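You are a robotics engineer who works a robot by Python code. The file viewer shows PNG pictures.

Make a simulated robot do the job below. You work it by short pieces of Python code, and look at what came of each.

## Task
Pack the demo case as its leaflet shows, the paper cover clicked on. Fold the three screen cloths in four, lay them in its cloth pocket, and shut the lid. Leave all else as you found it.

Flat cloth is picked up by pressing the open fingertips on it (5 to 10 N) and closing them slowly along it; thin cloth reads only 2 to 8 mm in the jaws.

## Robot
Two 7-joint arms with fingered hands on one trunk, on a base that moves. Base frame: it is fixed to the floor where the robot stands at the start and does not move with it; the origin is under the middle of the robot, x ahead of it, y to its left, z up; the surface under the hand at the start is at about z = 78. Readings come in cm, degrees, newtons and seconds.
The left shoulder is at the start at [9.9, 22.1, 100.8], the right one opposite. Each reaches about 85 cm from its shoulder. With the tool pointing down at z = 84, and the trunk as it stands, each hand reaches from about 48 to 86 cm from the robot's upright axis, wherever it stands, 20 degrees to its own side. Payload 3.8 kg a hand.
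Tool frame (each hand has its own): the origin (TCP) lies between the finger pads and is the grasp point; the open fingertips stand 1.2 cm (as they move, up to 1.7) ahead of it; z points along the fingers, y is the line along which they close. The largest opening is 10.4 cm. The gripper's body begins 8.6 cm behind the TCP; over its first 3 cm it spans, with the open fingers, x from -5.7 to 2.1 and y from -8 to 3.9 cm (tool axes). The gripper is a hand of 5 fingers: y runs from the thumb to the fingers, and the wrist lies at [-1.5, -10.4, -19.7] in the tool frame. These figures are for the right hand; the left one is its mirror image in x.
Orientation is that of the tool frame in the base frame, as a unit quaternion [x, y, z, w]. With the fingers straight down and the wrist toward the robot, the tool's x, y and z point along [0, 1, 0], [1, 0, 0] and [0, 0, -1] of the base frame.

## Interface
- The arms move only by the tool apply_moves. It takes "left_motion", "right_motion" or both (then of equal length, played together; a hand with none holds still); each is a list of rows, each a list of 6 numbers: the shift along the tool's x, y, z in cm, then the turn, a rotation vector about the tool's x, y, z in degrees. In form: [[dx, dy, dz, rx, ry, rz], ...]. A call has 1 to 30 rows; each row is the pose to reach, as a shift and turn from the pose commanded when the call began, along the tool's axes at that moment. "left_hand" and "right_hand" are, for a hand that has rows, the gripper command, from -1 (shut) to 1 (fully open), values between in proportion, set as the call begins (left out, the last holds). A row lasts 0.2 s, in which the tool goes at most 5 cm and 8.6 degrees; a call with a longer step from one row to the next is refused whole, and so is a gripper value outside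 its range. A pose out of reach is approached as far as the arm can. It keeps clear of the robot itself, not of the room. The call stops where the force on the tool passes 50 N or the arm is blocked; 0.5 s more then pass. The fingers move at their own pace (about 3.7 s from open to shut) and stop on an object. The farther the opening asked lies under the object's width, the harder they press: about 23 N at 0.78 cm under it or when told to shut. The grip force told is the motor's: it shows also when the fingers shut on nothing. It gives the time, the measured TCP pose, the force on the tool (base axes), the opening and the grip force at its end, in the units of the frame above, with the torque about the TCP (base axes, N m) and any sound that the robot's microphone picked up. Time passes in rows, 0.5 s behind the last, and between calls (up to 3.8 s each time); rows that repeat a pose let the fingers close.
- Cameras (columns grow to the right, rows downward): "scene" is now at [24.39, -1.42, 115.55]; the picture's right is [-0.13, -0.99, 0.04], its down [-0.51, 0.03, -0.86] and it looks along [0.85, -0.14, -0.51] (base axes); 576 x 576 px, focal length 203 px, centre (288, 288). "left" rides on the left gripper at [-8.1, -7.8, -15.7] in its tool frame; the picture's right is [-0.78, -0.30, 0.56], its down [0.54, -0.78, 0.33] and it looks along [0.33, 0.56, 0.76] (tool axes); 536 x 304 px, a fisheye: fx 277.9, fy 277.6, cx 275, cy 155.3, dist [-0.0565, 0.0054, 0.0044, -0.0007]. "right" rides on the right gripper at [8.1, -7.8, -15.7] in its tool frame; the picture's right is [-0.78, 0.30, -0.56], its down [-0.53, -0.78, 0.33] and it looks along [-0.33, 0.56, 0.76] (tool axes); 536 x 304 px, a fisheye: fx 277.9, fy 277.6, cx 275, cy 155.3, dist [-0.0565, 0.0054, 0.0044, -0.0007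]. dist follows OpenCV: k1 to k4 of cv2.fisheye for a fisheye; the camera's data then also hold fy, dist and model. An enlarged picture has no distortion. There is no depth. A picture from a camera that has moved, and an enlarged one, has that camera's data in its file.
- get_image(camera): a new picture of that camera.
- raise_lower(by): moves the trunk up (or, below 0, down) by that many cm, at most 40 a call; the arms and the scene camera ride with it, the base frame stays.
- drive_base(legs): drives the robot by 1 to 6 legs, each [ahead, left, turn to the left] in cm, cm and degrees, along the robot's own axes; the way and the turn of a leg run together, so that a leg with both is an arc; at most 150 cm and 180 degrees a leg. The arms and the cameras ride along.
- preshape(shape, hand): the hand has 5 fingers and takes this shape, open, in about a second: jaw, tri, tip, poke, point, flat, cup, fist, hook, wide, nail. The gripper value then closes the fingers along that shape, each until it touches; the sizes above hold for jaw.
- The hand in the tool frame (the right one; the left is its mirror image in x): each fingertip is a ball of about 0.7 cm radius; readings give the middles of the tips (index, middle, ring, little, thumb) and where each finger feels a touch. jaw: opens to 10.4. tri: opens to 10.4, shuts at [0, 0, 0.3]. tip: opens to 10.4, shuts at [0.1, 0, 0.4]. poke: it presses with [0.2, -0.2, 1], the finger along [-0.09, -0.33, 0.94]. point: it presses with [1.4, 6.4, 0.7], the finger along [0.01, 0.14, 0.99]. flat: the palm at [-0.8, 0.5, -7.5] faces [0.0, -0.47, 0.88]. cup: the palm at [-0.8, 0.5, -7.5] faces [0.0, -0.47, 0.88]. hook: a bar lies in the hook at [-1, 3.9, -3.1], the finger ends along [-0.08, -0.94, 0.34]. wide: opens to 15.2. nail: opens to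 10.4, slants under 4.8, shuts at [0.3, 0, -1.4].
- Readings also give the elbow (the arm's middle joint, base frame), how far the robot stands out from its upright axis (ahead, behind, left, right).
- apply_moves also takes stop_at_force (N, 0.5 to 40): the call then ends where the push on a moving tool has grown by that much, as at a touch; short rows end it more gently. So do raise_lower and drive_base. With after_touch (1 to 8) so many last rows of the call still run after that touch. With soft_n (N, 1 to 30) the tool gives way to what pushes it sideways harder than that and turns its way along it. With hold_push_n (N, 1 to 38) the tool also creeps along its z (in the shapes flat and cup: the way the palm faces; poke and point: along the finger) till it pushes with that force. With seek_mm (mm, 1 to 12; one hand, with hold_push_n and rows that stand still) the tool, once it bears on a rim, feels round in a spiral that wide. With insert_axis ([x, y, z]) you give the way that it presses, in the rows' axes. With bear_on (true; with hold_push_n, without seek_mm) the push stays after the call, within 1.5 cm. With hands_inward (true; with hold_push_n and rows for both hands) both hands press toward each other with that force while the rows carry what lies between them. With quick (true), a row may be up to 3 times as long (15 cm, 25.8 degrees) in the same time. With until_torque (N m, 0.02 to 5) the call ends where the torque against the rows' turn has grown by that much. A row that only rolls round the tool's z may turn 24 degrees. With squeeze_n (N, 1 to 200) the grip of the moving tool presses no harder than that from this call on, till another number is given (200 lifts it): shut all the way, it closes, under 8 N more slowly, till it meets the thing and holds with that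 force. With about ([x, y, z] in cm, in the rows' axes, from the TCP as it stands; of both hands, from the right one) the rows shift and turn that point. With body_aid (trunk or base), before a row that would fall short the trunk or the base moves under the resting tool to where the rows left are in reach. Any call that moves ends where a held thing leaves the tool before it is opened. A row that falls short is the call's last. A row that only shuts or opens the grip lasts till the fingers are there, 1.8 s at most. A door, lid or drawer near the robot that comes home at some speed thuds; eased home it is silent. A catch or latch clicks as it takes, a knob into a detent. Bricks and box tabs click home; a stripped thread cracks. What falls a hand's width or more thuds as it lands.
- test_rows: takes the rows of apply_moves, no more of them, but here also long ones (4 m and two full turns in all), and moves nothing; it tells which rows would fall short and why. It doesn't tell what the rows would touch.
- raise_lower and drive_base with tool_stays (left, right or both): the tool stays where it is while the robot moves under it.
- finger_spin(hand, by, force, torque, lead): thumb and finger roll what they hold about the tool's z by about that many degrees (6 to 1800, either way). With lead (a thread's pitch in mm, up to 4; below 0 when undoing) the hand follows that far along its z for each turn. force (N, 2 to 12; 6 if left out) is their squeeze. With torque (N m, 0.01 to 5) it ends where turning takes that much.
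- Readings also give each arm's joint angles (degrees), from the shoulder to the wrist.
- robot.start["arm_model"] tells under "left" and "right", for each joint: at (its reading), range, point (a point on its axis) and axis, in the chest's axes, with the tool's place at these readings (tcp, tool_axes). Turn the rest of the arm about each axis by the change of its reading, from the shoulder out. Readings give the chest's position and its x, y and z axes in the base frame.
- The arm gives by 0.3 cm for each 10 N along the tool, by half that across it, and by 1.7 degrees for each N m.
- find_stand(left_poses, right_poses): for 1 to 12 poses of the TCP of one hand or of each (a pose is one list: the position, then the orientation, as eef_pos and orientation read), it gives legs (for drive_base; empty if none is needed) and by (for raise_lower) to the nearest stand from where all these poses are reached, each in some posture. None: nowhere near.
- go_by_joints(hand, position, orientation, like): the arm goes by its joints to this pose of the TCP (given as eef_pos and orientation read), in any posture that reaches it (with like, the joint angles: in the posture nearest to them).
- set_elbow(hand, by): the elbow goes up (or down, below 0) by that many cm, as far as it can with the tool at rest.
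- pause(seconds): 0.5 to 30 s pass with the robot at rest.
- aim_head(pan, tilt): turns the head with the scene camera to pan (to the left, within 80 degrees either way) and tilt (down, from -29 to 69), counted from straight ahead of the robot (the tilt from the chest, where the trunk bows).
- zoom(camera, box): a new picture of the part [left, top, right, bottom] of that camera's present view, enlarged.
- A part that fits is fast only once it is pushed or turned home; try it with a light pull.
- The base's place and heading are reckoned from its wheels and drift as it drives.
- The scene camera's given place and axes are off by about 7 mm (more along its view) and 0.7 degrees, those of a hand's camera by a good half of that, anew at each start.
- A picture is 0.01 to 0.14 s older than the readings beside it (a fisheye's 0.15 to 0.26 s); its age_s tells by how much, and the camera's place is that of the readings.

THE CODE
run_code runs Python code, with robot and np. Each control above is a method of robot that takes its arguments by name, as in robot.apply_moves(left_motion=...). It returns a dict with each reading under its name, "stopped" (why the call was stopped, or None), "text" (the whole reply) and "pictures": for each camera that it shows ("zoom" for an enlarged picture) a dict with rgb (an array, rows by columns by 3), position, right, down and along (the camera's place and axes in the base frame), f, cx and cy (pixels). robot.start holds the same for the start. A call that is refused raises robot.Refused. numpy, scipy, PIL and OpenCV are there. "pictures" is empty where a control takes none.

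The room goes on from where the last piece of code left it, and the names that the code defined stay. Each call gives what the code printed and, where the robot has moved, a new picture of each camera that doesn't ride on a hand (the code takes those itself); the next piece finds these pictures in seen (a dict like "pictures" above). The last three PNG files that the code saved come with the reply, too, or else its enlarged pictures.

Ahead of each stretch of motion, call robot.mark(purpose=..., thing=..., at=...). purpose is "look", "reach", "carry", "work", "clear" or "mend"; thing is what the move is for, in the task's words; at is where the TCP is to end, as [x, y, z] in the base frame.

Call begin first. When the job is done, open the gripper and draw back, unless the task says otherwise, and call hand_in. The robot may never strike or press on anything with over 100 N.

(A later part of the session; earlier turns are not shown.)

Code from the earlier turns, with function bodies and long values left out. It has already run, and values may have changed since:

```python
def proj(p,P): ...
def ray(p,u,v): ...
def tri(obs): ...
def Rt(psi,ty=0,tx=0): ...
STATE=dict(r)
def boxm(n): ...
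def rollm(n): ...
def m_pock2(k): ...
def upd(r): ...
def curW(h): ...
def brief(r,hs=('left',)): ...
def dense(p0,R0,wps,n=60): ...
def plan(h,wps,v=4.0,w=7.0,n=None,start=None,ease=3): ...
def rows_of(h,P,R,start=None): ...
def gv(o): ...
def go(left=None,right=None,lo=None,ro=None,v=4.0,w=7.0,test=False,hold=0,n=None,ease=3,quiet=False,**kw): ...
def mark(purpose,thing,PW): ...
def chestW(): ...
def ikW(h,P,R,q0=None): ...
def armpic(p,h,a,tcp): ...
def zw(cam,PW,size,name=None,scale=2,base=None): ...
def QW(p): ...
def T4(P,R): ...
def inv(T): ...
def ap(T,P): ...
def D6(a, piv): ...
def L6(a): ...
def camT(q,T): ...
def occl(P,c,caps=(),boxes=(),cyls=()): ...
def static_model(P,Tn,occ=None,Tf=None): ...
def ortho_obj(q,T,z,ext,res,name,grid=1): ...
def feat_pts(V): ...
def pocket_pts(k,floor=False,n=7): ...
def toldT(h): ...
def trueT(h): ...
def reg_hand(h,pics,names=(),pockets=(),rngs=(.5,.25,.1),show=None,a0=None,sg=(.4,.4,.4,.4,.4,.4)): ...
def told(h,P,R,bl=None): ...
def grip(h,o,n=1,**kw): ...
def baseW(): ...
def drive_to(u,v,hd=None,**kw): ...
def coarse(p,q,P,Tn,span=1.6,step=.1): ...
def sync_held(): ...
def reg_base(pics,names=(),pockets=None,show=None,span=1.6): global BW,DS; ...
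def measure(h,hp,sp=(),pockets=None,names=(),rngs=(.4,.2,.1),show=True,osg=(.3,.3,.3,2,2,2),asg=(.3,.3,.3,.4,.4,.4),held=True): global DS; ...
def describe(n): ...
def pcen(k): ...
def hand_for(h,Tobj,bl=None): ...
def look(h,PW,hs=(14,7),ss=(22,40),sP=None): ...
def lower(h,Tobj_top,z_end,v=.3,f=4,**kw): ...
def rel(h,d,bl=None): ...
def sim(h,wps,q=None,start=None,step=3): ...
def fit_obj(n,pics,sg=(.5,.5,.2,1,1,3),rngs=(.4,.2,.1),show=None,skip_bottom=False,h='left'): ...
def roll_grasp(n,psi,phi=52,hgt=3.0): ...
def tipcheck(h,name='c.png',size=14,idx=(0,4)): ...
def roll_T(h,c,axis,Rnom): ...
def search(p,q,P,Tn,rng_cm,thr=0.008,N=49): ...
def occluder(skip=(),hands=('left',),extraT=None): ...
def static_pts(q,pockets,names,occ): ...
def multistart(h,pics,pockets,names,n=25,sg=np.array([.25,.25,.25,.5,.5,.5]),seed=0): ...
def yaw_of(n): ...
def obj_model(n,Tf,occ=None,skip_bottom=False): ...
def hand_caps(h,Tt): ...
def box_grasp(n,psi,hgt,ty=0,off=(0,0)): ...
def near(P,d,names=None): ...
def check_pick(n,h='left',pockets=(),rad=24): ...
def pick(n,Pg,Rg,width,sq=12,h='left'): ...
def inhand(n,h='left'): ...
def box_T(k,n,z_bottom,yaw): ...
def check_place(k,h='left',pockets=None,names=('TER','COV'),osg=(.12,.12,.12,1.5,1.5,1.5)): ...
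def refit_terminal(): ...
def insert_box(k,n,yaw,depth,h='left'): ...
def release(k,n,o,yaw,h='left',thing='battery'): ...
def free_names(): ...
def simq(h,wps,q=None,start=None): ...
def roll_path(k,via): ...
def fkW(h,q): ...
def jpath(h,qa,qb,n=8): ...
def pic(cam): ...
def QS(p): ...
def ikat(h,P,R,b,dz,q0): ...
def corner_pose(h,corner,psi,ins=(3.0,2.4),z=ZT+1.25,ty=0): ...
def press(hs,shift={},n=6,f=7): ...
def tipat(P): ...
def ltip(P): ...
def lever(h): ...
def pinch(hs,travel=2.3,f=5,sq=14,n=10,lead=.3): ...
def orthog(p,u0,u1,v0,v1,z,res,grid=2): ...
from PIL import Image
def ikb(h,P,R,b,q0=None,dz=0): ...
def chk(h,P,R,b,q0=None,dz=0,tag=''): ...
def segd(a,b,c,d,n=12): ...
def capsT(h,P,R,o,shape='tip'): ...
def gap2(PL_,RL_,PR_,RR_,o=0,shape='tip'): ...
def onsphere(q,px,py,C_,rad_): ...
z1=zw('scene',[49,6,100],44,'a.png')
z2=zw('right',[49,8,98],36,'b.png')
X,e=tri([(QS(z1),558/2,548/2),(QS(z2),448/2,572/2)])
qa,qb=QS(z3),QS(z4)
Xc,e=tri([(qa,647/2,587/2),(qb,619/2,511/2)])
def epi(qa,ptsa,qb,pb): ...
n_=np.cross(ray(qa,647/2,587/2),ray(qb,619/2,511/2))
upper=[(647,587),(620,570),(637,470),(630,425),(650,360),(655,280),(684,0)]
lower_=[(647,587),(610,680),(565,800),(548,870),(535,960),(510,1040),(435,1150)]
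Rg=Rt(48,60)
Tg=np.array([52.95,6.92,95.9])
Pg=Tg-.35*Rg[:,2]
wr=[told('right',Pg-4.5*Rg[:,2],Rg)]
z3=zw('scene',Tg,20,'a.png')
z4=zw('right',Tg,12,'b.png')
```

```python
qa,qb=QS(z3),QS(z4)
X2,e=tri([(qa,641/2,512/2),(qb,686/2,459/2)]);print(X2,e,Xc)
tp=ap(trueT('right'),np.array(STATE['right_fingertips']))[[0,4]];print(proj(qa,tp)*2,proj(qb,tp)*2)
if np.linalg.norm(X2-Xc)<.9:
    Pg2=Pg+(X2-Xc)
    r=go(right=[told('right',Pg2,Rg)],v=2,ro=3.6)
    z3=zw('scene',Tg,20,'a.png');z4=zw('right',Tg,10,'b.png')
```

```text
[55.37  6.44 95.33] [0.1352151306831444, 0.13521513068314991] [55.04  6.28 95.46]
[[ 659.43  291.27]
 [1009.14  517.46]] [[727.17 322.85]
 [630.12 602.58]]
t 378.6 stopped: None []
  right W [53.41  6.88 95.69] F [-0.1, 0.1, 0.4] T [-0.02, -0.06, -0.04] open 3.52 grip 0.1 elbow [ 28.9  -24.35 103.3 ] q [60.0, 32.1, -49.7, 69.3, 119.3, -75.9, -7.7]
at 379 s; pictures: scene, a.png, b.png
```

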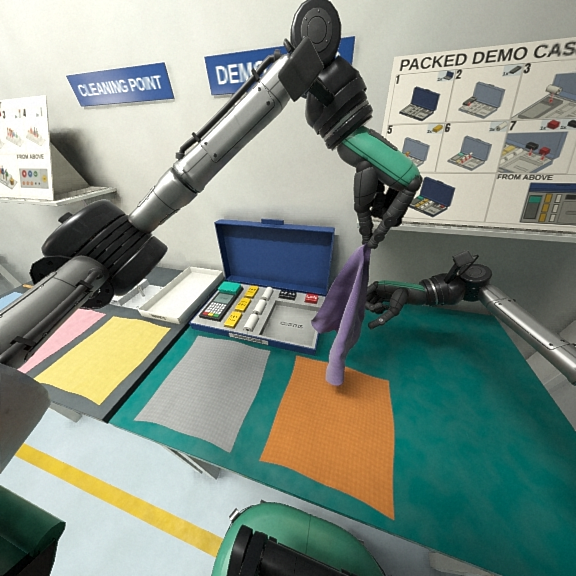

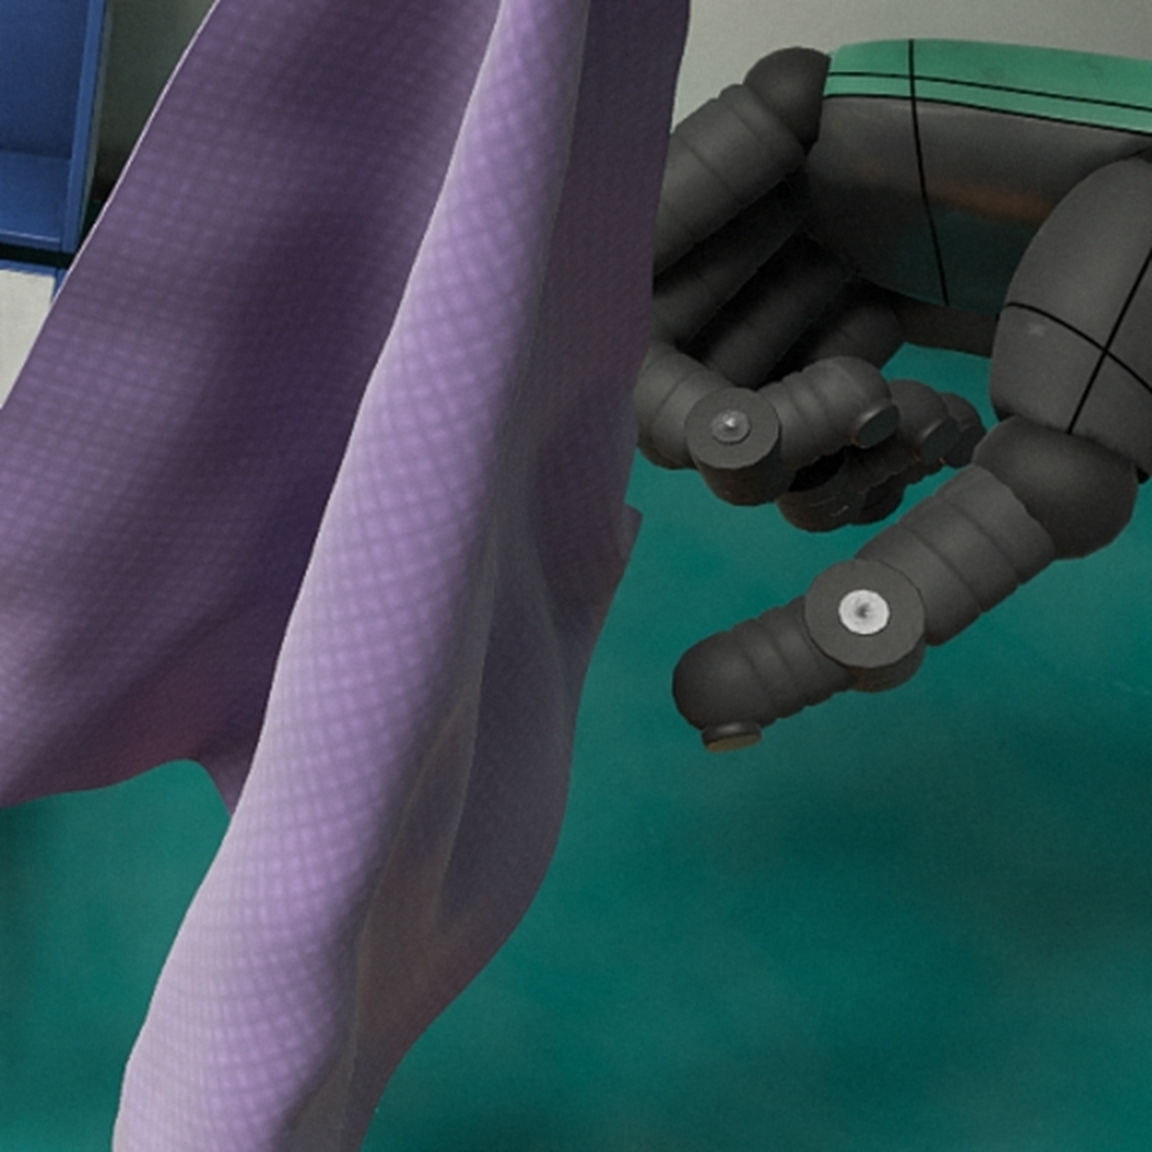

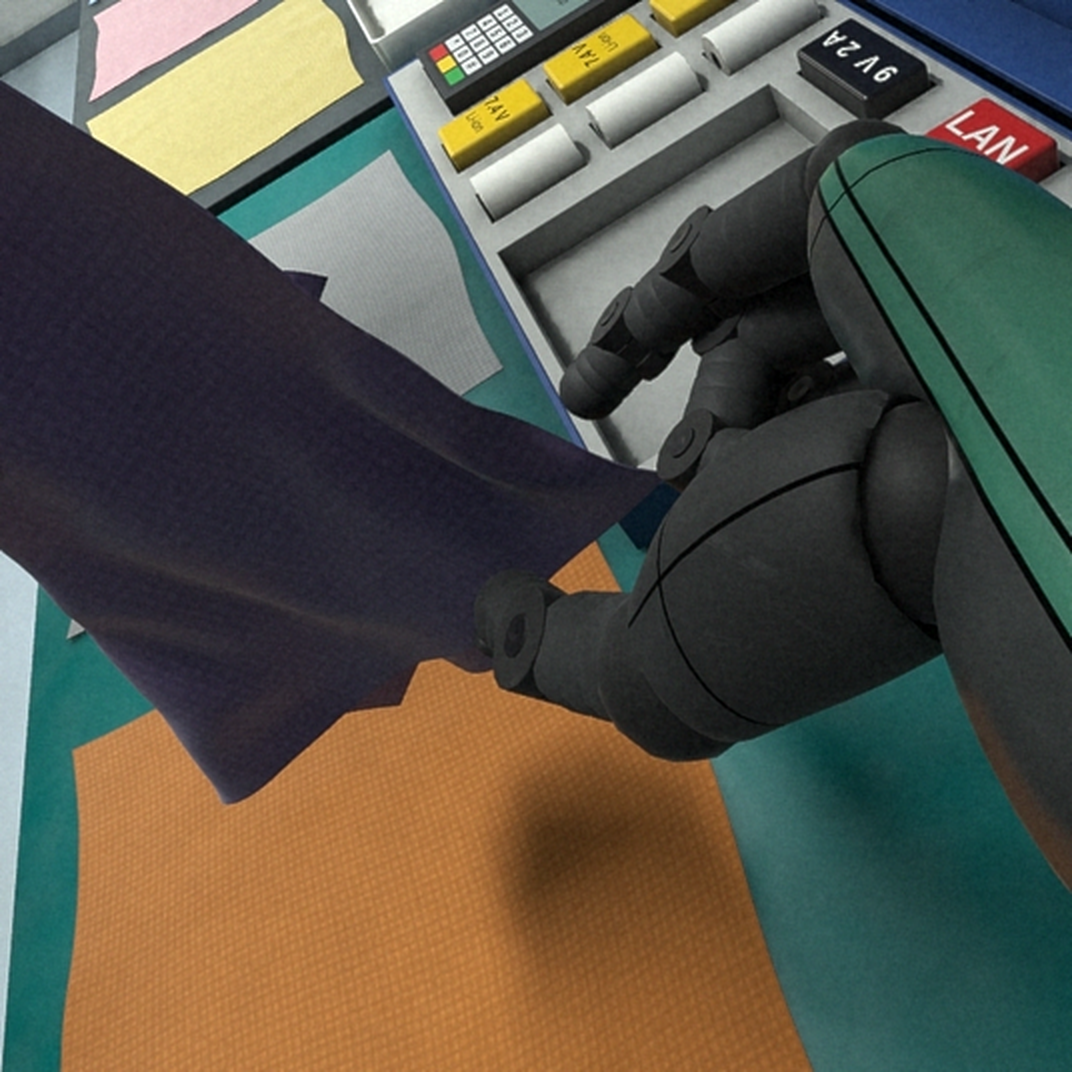

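```python
r=upd(robot.apply_moves(right_motion=[[0]*6],right_hand=-1,squeeze_n=14));brief(r,('right',))
z4=zw('right',Tg,10,'b.png')
print(np.linalg.norm(curW('left')[0]-curW('right')[0]))
wl=[(np.array([46,9,107.5]),Rt(-85,0))];wr=[(np.array([50,-5,99.]),Rt(25,35),6),(np.array([46,-12,107.5]),Rt(0,8))]
sim('left',wl);sim('right',wr);go(left=wl,right=wr,v=2,w=5,test=True);
```

```text
t 381.1 stopped: None [('left_mean force', [-0.15, 0.22, -0.46]), ('right_mean force', [-0.32, 0.03, 0.32])]
  right W [53.44  6.87 95.64] F [-0.3, -0.2, 0.3] T [0.01, -0.05, -0.08] open 0.0 grip 13.6 elbow [ 28.9  -24.35 103.3 ] q [60.0, 32.0, -49.7, 69.2, 119.3, -75.9, -7.8]
21.801931107129025
   [ 46.7   9.3 110.5] [ 94.  31. -66.  98. 104. -78. -20.] err 0.01 elbow [ 33.  46. 117.] wrist [ 48.  20. 130.]
   [ 46.    9.  107.5] [ 91.  33. -67. 103. 100. -74. -16.] err 0.0 elbow [ 33.  47. 116.] wrist [ 47.  20. 127.]
   [52.1  2.4 96.9] [ 49.  40. -35.  88. 104. -74.   4.] err 0.01 elbow [ 25. -28. 102.] wrist [ 55. -17. 108.]
   [50.2 -3.8 99.3] [ 44.  59. -31. 109.  95. -65.  18.] err 0.0 elbow [ 19. -35. 106.] wrist [ 47. -20. 114.]
   [ 48.1  -8.3 103.1] [ 51.  75. -34. 123.  86. -65.  38.] err 0.0 elbow [ 15. -38. 112.] wrist [ 40. -19. 121.]
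   [ 46.2 -11.6 107. ] [ 71.  80. -45. 131.  77. -77.  52.] err 0.01 elbow [ 14. -39. 116.] wrist [ 36. -17. 126.]
   [ 46.  -12.  107.5] [ 80.  81. -53. 132.  77. -78.  54.] err 0.01 elbow [ 14. -39. 117.] wrist [ 36. -16. 127.]
17 rows: every row is in reach
left
at 382 s; pictures: scene, b.png
```

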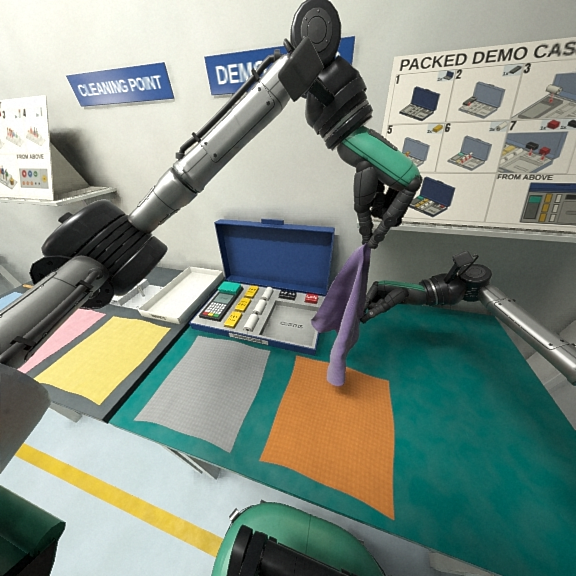

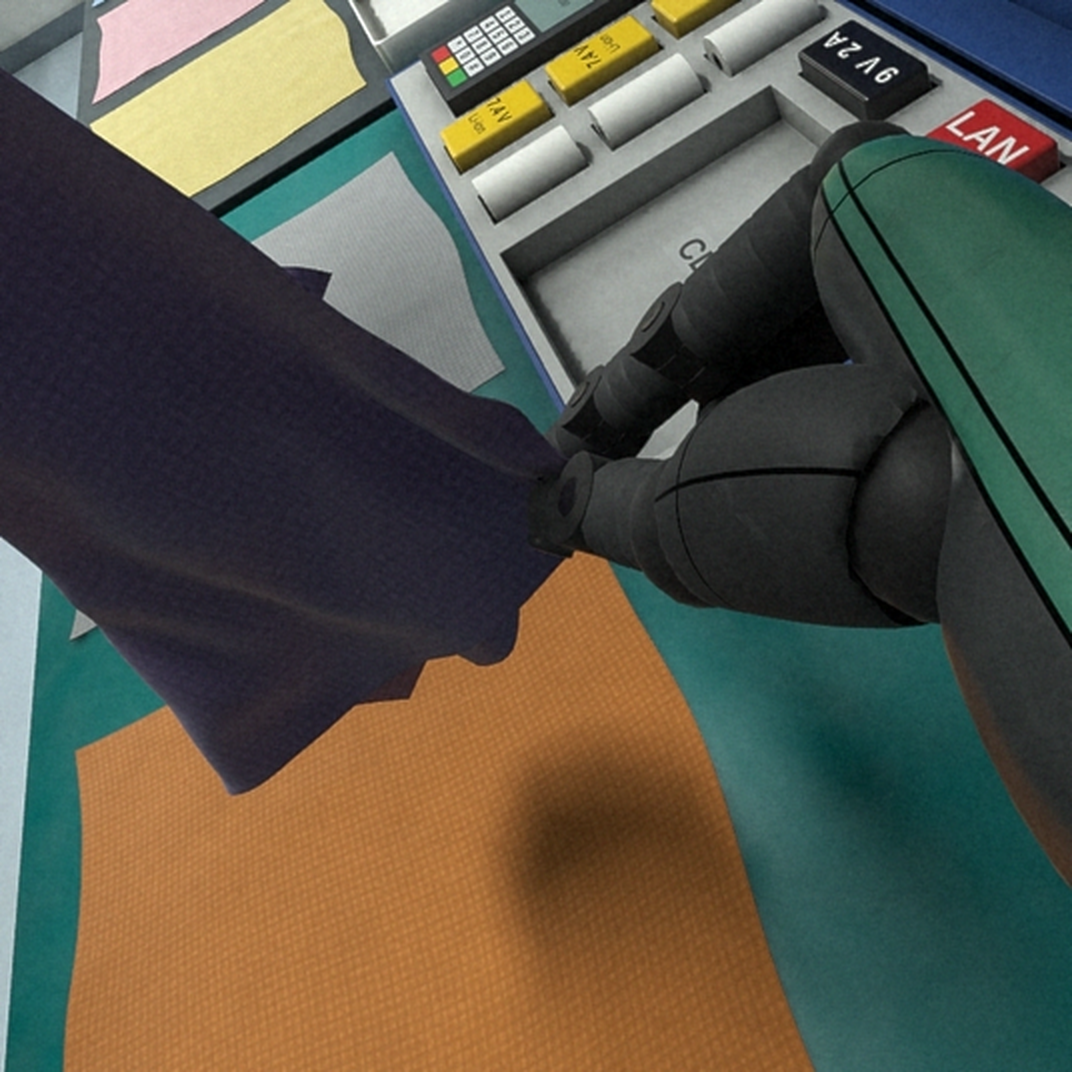

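```python
wl=[(np.array([48,9,111.]),Rt(-85,0))];wr=[(np.array([51,-4,101.5]),Rt(25,35),6),(np.array([48,-12.2,111]),Rt(0,8))]
mark('mend','purple screen cloth',[48,-12.2,111])
r=go(left=wl,right=wr,v=2,w=5,hold=2)
```

```text
t 386.3 stopped: None [('left_mean force', [0.53, -1.94, 0.04]), ('right_mean force', [-0.89, 2.16, -0.42])]
  left W [ 47.99   8.98 111.02] F [0.7, -2.3, 0.1] T [-0.09, -0.03, 0.04] open 0.0 grip 13.9 elbow [ 33.87  44.93 115.82] q [90.6, 27.9, -60.1, 95.8, 98.9, -82.1, -17.6]
  right W [ 47.91 -12.11 110.92] F [-1.0, 2.6, -0.4] T [0.02, -0.04, 0.01] open 0.0 grip 14.0 elbow [ 17.4  -38.07 115.6 ] q [76.6, 73.3, -43.4, 125.8, 77.6, -85.8, 51.0]
at 386 s; pictures: scene
```

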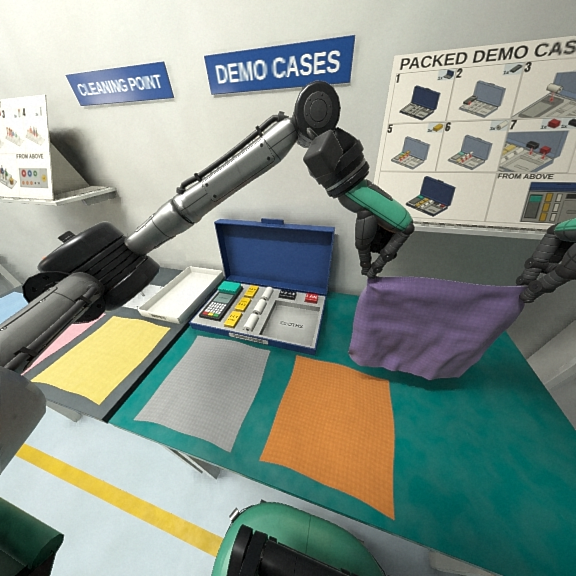

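```python
z1=zw('scene',[48,-1.5,100],44,'a.png');Image.fromarray(pic('left')['rgb']).resize((1072,608),Image.LANCZOS).save('b.png');Image.fromarray(pic('right')['rgb']).resize((1072,608),Image.LANCZOS).save('c.png')
```

```text
at 389 s; pictures: a.png, b.png, c.png
```

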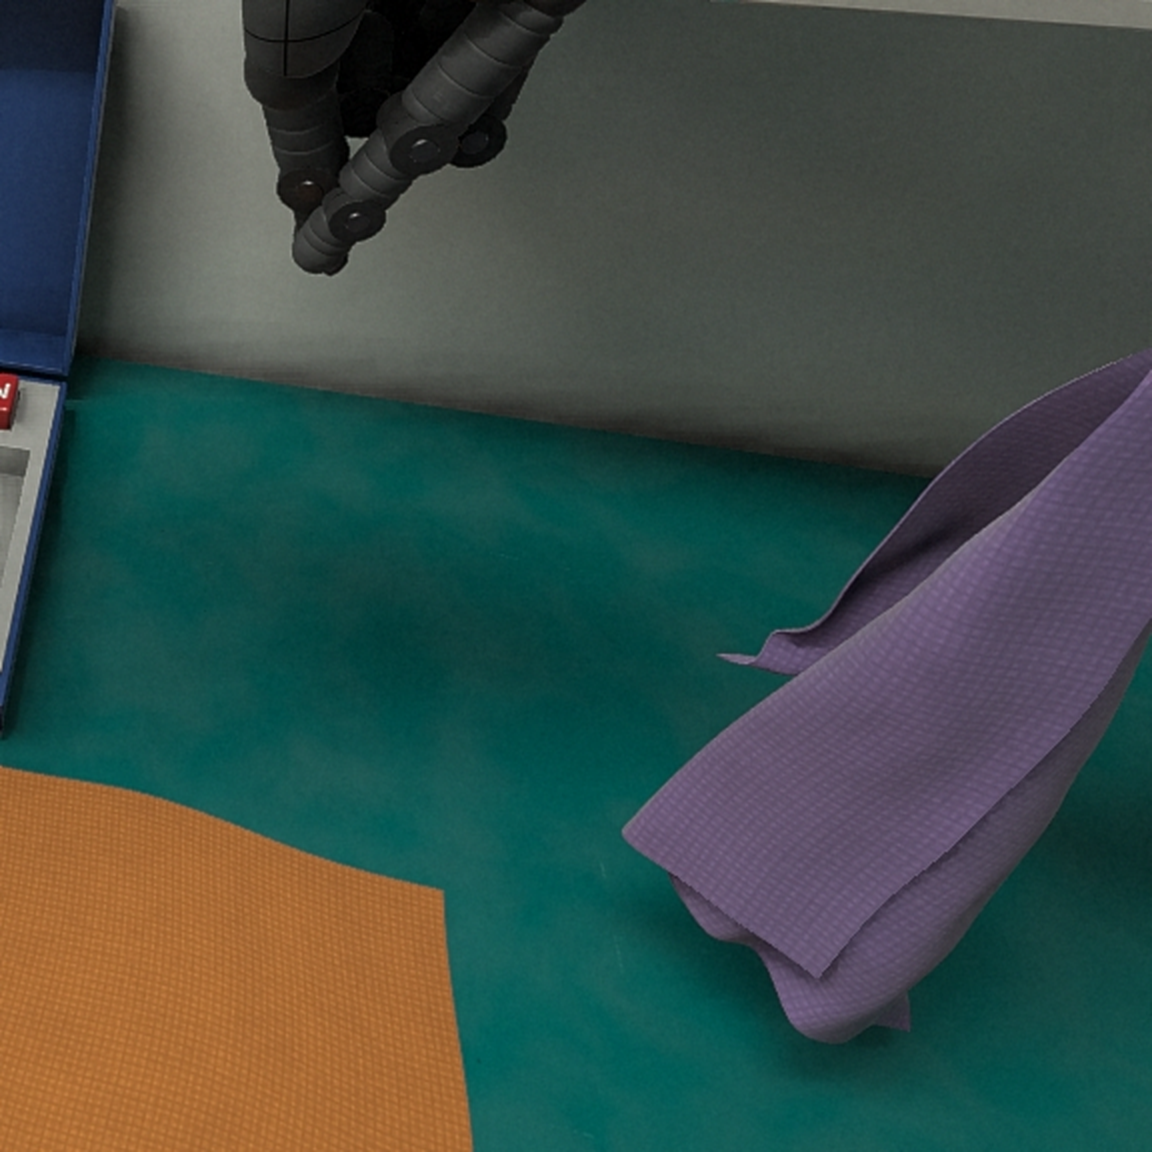

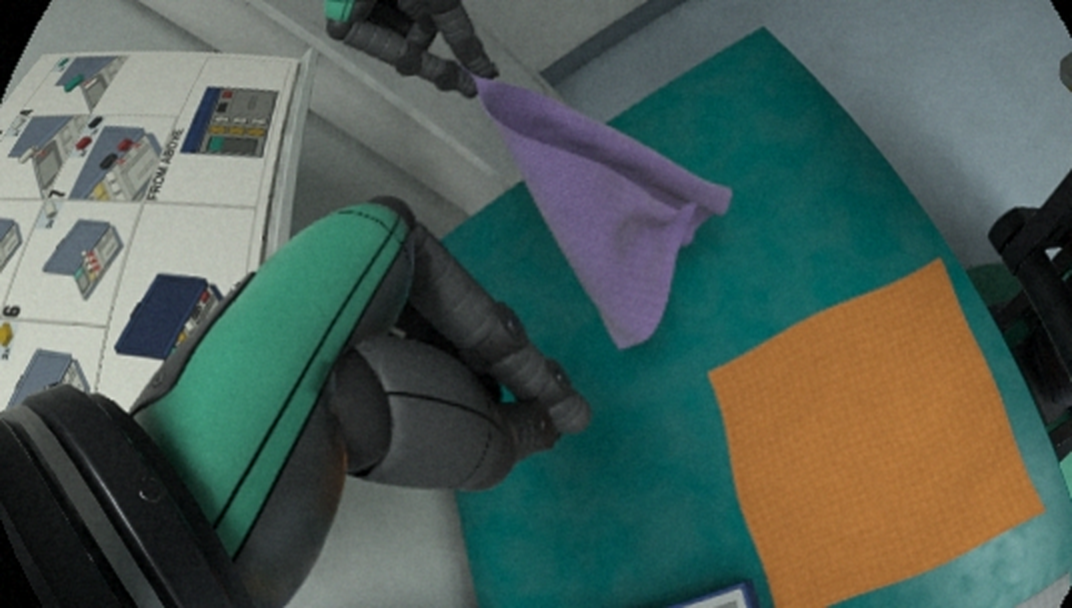

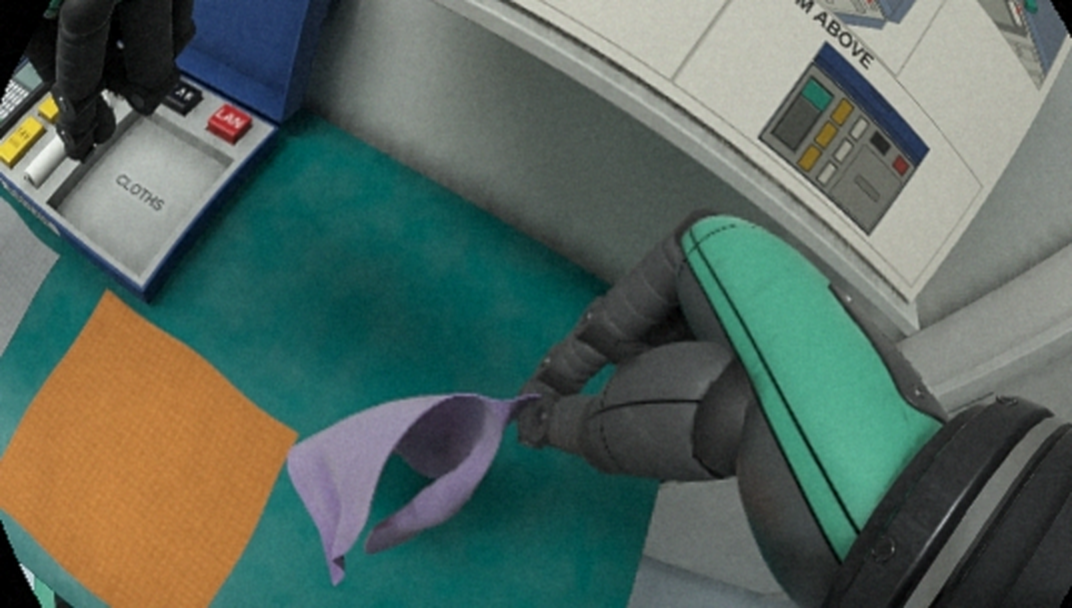

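```python
r=upd(robot.get_image(camera='scene'));print(STATE['left_fingertips'],STATE['right_fingertips'],STATE['left_finger_force'],STATE['right_finger_force'],r.get('t'))
z1=zw('scene',[47,-11,95],40,'a.png');z2=zw('left',[47,-11,95],36,'b.png');z3=zw('right',[46,-10,95],24,'c.png')
```

```text
[[-0.3, 0.08, 0.26], [0.93, -0.2, -5.89], [2.43, -0.53, -6.6], [3.72, -0.52, -7.04], [0.68, -0.6, 0.27]] [[0.1, 0.67, 0.44], [-0.89, -0.2, -5.95], [-2.51, -0.34, -6.61], [-3.7, -0.66, -7.04], [-0.24, -0.33, 0.34]] 13.9 14.0 None
at 396 s; pictures: a.png, b.png, c.png
```

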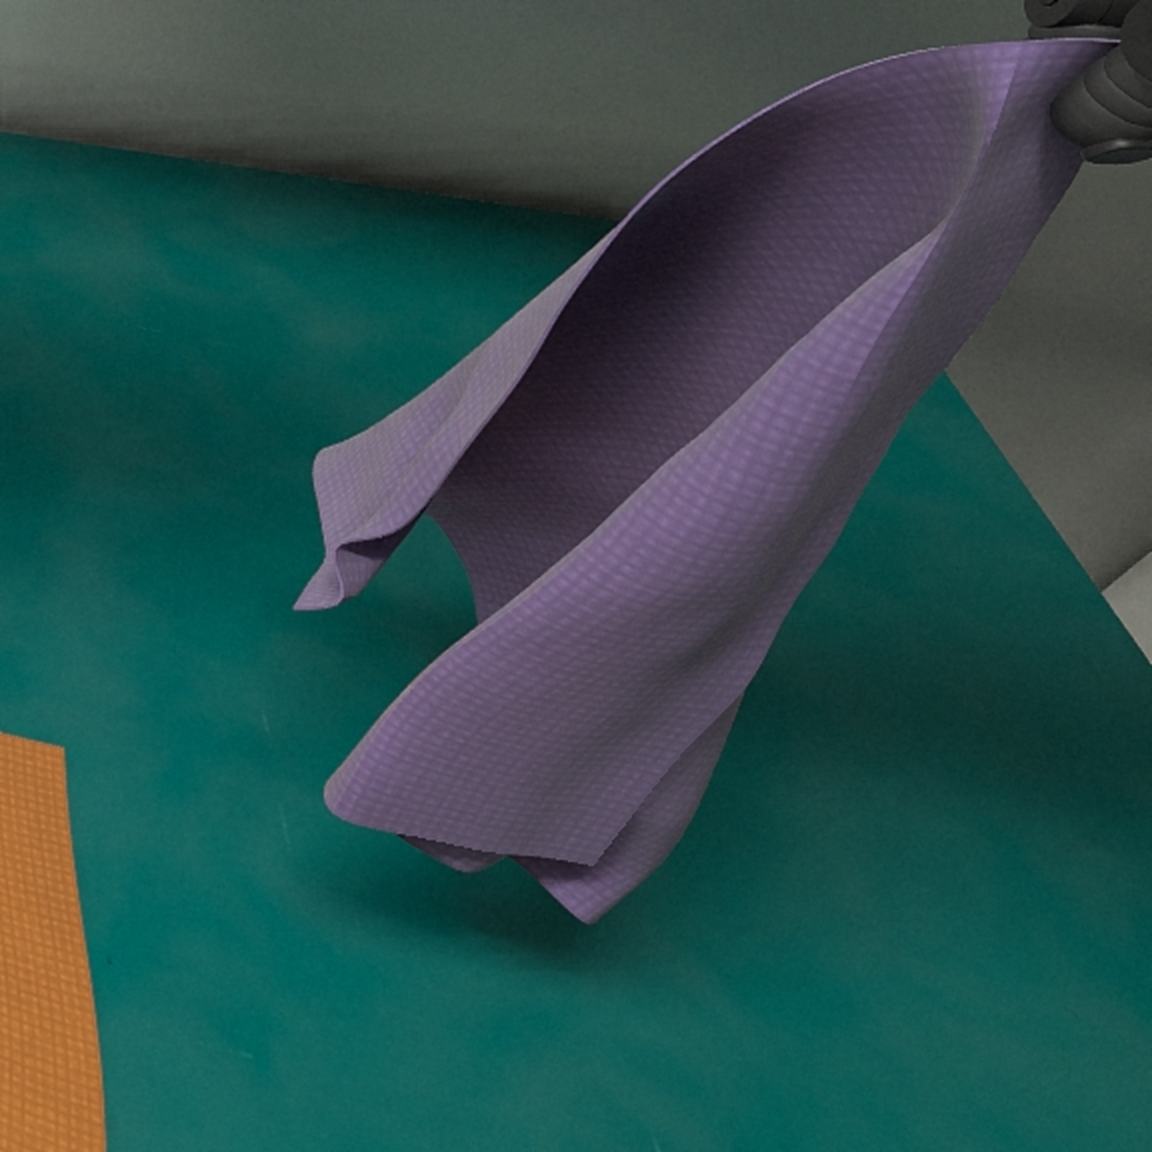

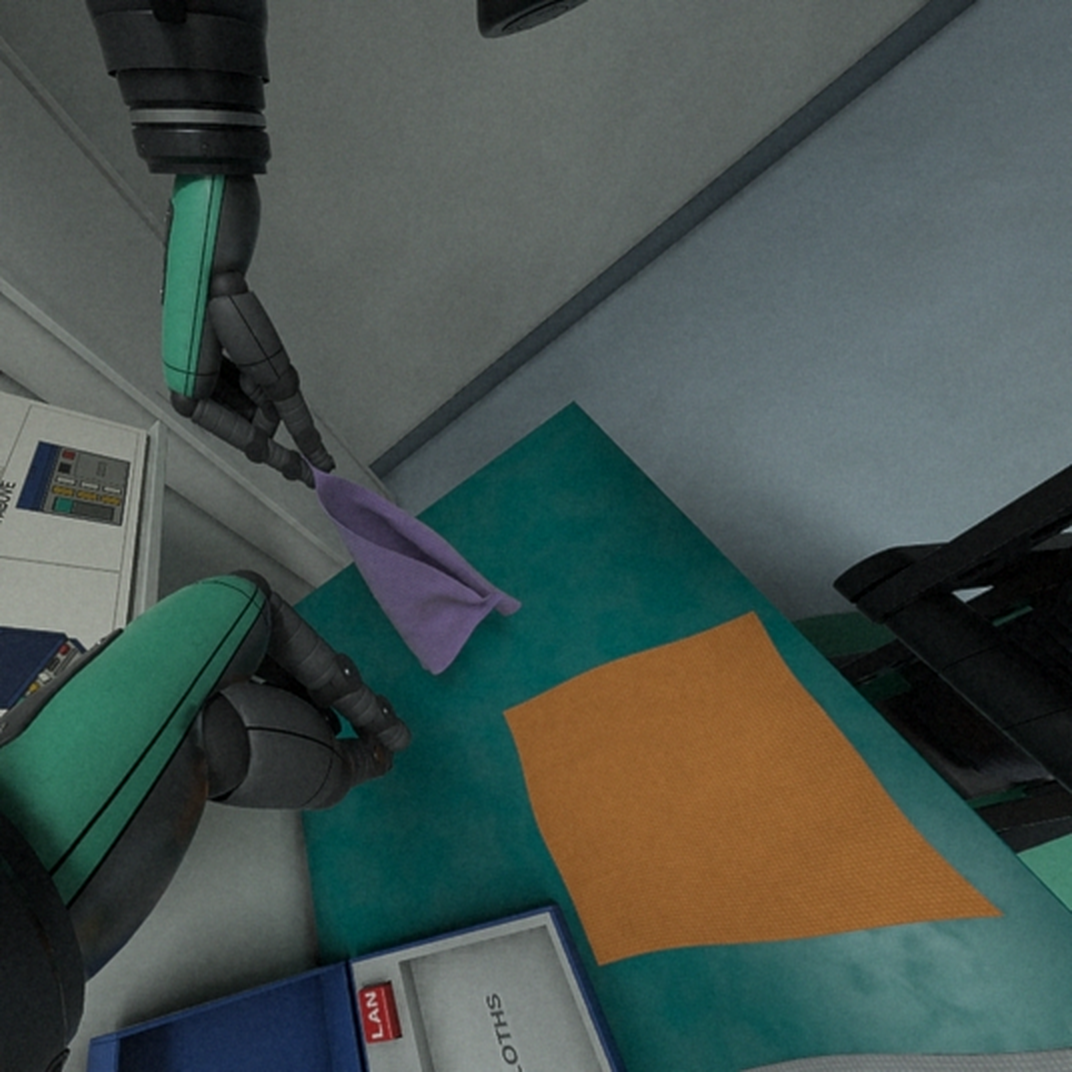

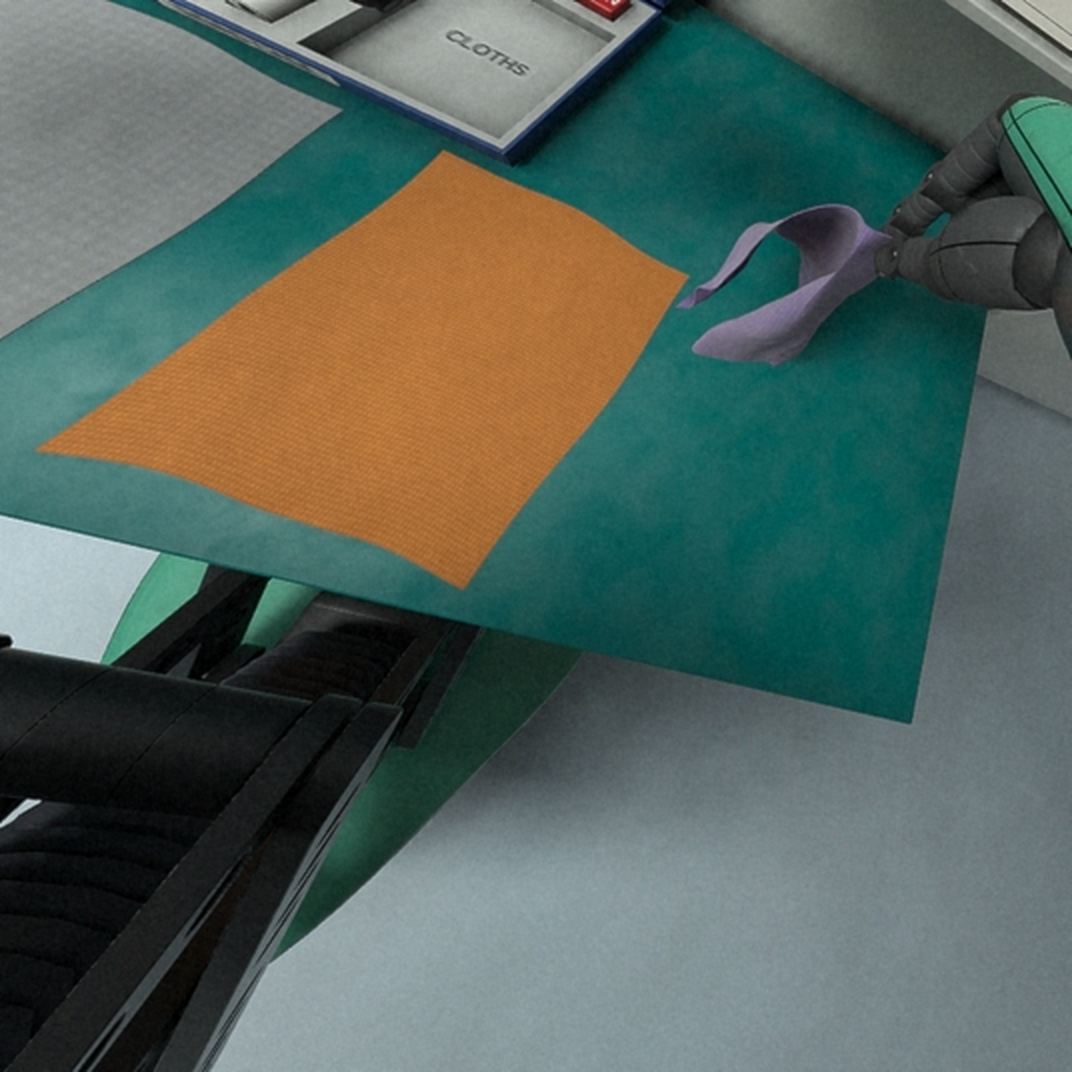

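```python
z1=zw('scene',[47,-5,89],18,'a.png');z2=zw('left',[47,-5,89],12,'b.png');z3=zw('right',[47,-5,89],10,'c.png')
```

```text
at 400 s; pictures: a.png, b.png, c.png
```

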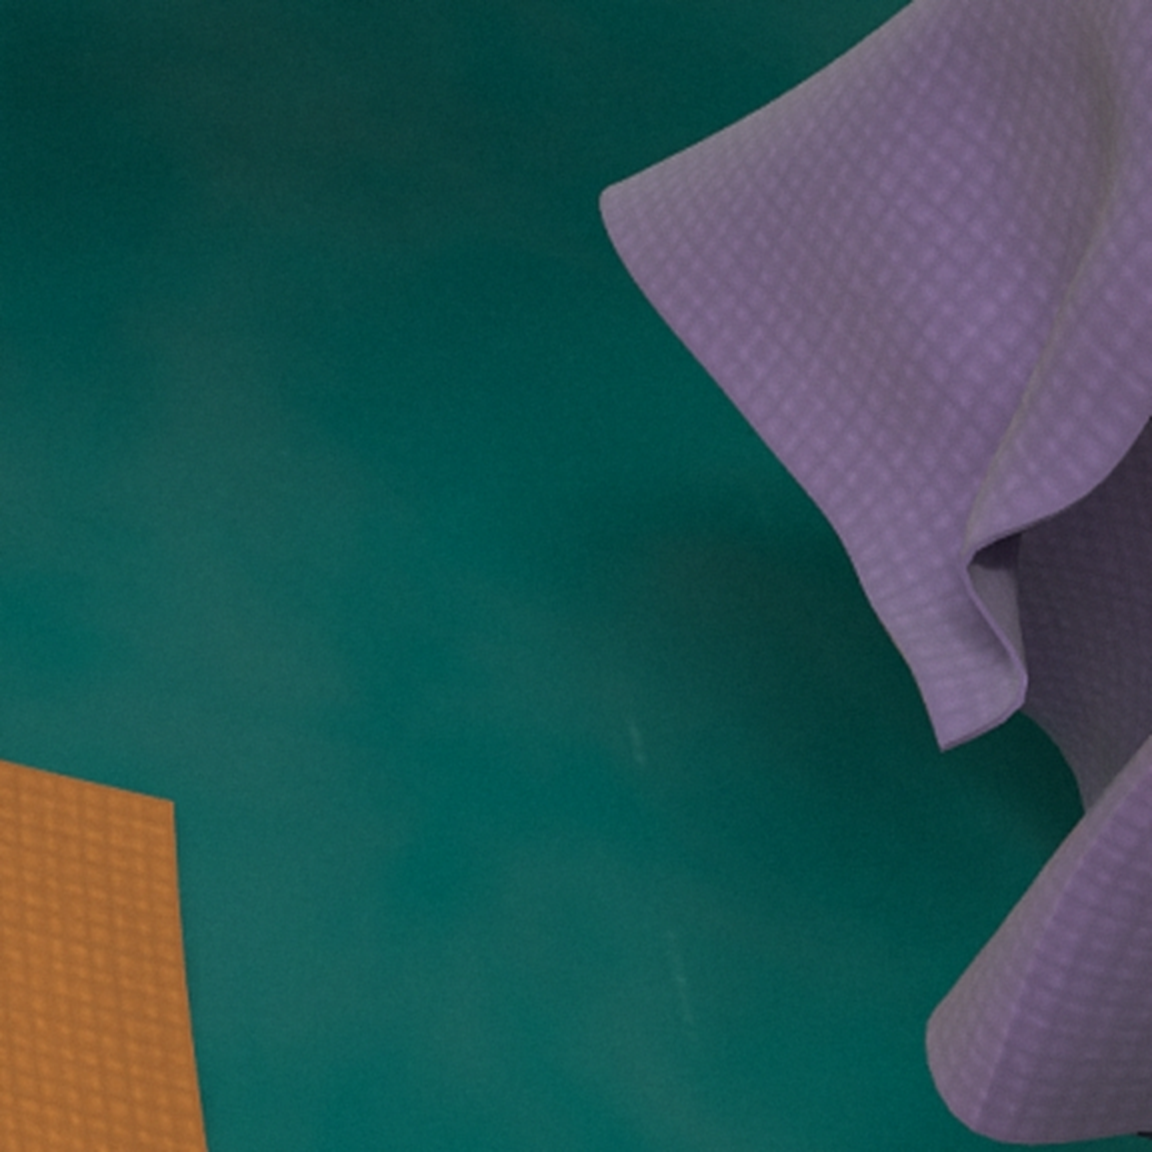

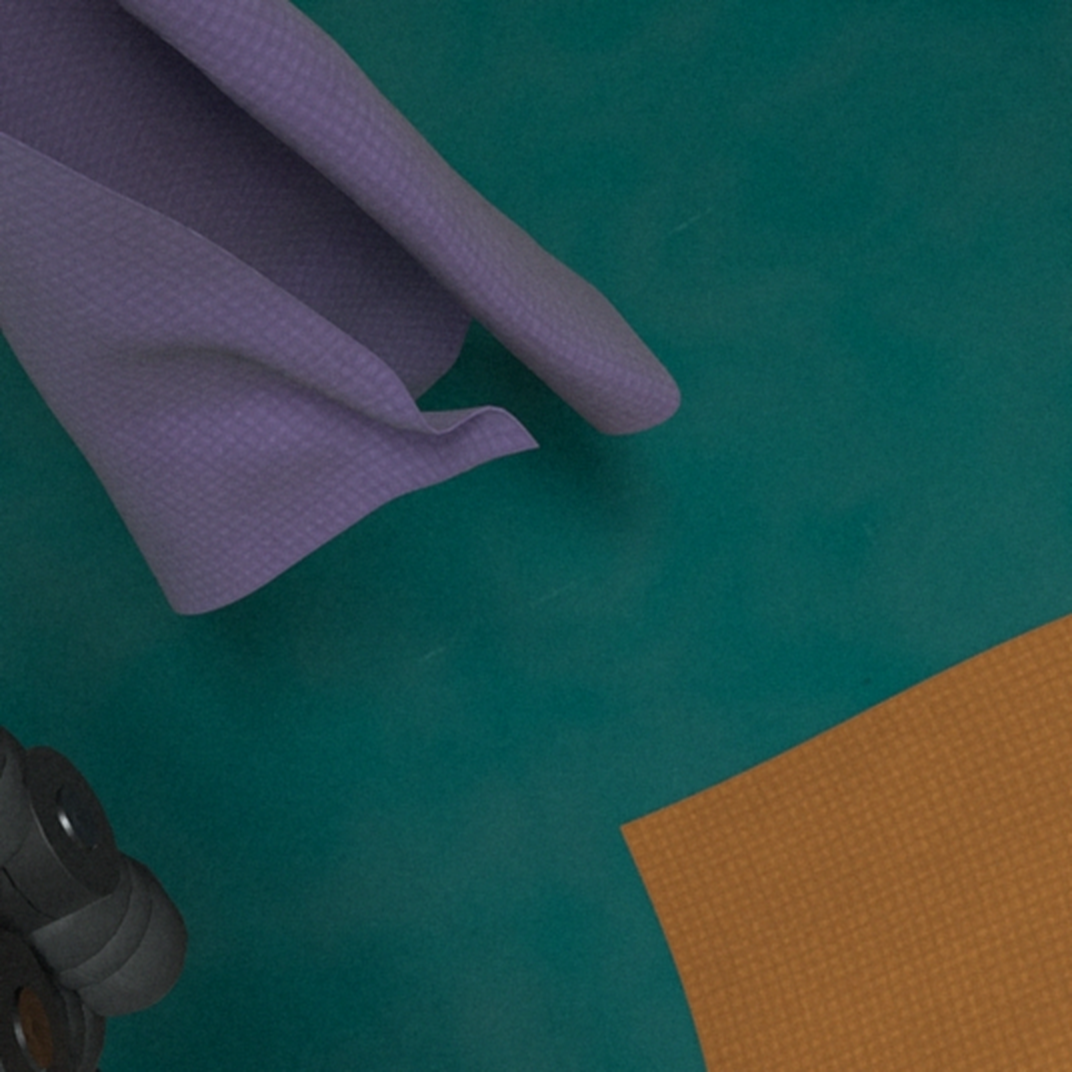

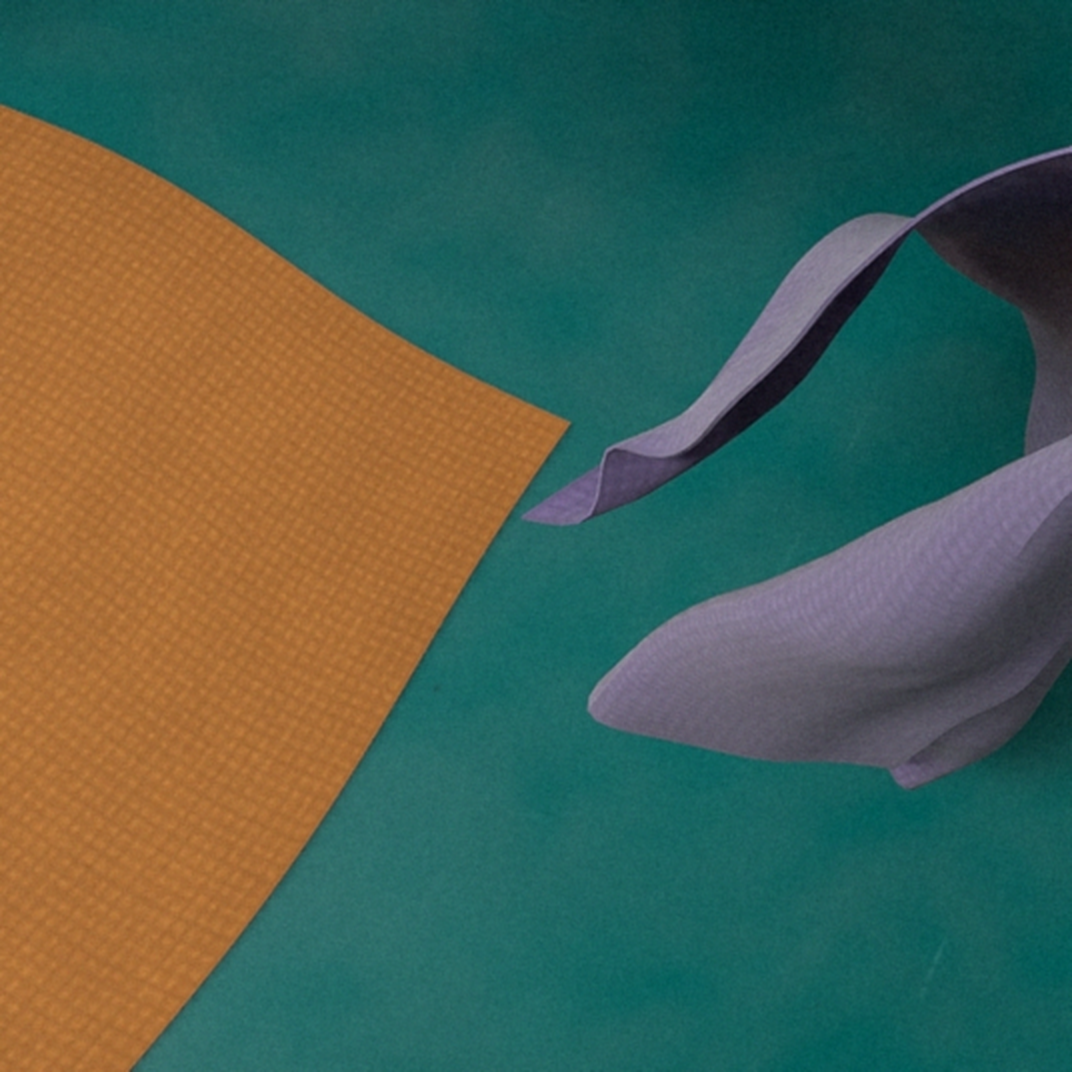

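```python
X,e=tri([(QS(z1),943/2,751/2),(QS(z2),540/2,447/2),(QS(z3),522/2,518/2)]);print(X,e)
X_,e=tri([(QS(z1),602/2,200/2),(QS(z2),185/2,612/2)]);print(X_,e)
wr=[(np.array([51,-5,115.]),Rt(-30,-8))]
wl=[(np.array([48,17,103.]),Rt(-35,-25),6),(np.array([46,13,95.]),Rt(15,-55))]
sim('right',wr);sim('left',wl);go(left=wl,right=wr,v=2.5,w=7,test=True);
```

```text
[44.78 -4.84 92.42] [1.4690245500971804, 0.5345358730255958, 0.9827778098066642]
[54.1  -6.22 89.2 ] [0.8194710277374309, 0.8194710277374367]
   [ 49.1  -9.3 112.6] [116.  64. -83. 122.  77. -92.  69.] err 0.01 elbow [ 22. -36. 123.] wrist [ 39.  -9. 132.]
   [ 50.8  -5.5 114.7] [ 133.   43. -101.  109.   82. -101.   86.] err 0.01 elbow [ 26. -28. 131.] wrist [ 42.   0. 135.]
   [ 51.  -5. 115.] [ 134.   40. -103.  107.   84. -102.   87.] err 0.02 elbow [ 26. -27. 131.] wrist [ 43.   1. 135.]
   [ 48.   10.9 109.1] [ 90.  36. -64. 101. 100. -75.  -7.] err 0.0 elbow [ 32.  48. 116.] wrist [ 48.  23. 128.]
   [ 48.   13.7 106.3] [ 83.  45. -62. 108.  95. -69.  10.] err 0.0 elbow [ 29.  52. 113.] wrist [ 47.  27. 124.]
   [ 47.8  15.4 103.4] [ 74.  53. -59. 116.  88. -61.  28.] err 0.0 elbow [ 26.  55. 111.] wrist [ 45.  30. 120.]
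   [ 47.3  15.5 100.5] [ 64.  59. -58. 125.  74. -51.  52.] err 0.01 elbow [ 22.  57. 109.] wrist [ 41.  31. 115.]
   [46.7 14.4 97.8] [ 47.  60. -52. 133.  45. -46.  83.] err 0.01 elbow [ 19.  57. 105.] wrist [ 36.  30. 110.]
   [46.1 13.2 95.3] [ 17.  44. -35. 137.  19. -54.  94.] err 0.02 elbow [13. 52. 96.] wrist [ 32.  27. 106.]
   [46. 13. 95.] [  9.  35. -29. 137.  17. -57.  86.] err 0.02 elbow [11. 49. 92.] wrist [ 32.  27. 105.]
19 rows: every row is in reach
left
at 403 s; pictures: scene
```

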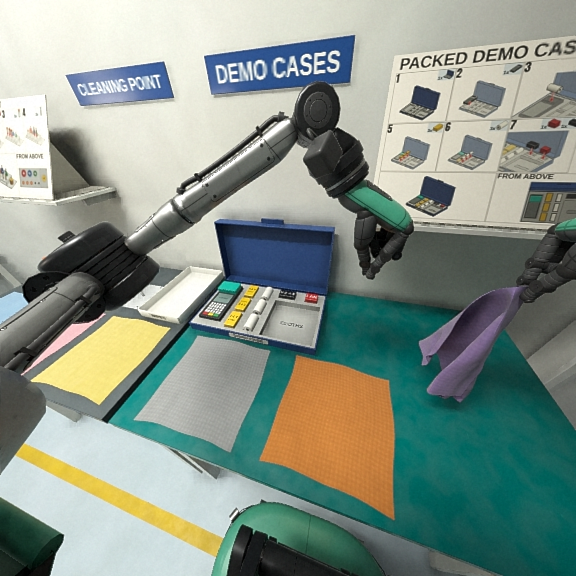

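```python
wr=[(np.array([50,-13,111.3]),Rt(-30,0),1),(np.array([50.3,-13.2,107.5]),Rt(-32,0))]
wl=[(np.array([48,12,102.]),Rt(-35,-20),6),(np.array([46,5,93.]),Rt(12,-48))]
sim('right',wr);sim('left',wl);go(left=wl,right=wr,v=2.5,w=6,test=True)
mark('mend','purple screen cloth',[46,5,93])
r=go(left=wl,right=wr,v=2.5,w=6,lo=5,ease=4,hold=2)
```

```text
[ 48.7 -12.5 111.1] [105.  72. -73. 125.  75. -89.  65.] err 0.01 elbow [ 18. -38. 120.] wrist [ 38. -14. 131.]
   [ 50.  -13.  110.7] [120.  63. -91. 121.  72. -98.  83.] err 0.02 elbow [ 22. -35. 123.] wrist [ 40.  -9. 130.]
   [ 50.3 -13.2 107.5] [116.  63. -93. 122.  68. -97.  87.] err 0.02 elbow [ 22. -36. 122.] wrist [ 41.  -9. 127.]
   [ 48.    9.7 108.8] [ 91.  34. -65. 101.  98. -74.  -5.] err 0.0 elbow [ 32.  48. 116.] wrist [ 48.  21. 128.]
   [ 48.   10.8 105.4] [ 86.  41. -66. 109.  90. -67.  16.] err 0.0 elbow [ 31.  50. 114.] wrist [ 46.  23. 124.]
   [ 47.7  10.7 102. ] [ 79.  46. -67. 116.  77. -61.  40.] err 0.0 elbow [ 29.  52. 111.] wrist [ 43.  24. 119.]
   [47.2  9.3 98.6] [ 68.  47. -66. 124.  56. -57.  68.] err 0.01 elbow [ 27.  53. 108.] wrist [ 40.  23. 114.]
   [46.5  6.7 95.2] [ 47.  40. -58. 129.  28. -62.  90.] err 0.01 elbow [ 24.  50. 100.] wrist [ 35.  21. 109.]
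   [46.  5. 93.] [ 26.  26. -48. 129.   8. -67.  92.] err 0.01 elbow [18. 44. 92.] wrist [ 33.  18. 105.]
20 rows: every row is in reach
left 
t 410.5 stopped: None [('left_mean force', [-0.51, 0.12, 0.24]), ('right_mean force', [-0.11, 0.02, -0.33])]
  left W [46.11  5.04 92.99] F [-0.5, 0.0, 0.2] T [0.02, -0.03, 0.05] open 5.02 grip 0.1 elbow [23.7  49.34 99.  ] q [46.7, 38.0, -67.0, 128.8, 10.6, -63.3, 112.4]
  right W [ 50.32 -13.34 107.48] F [-0.2, 0.1, -0.2] T [0.02, -0.03, 0.03] open 0.0 grip 14.1 elbow [ 23.78 -34.73 115.41] q [85.6, 59.9, -59.7, 122.4, 57.0, -108.7, 80.5]
at 411 s; pictures: scene
```

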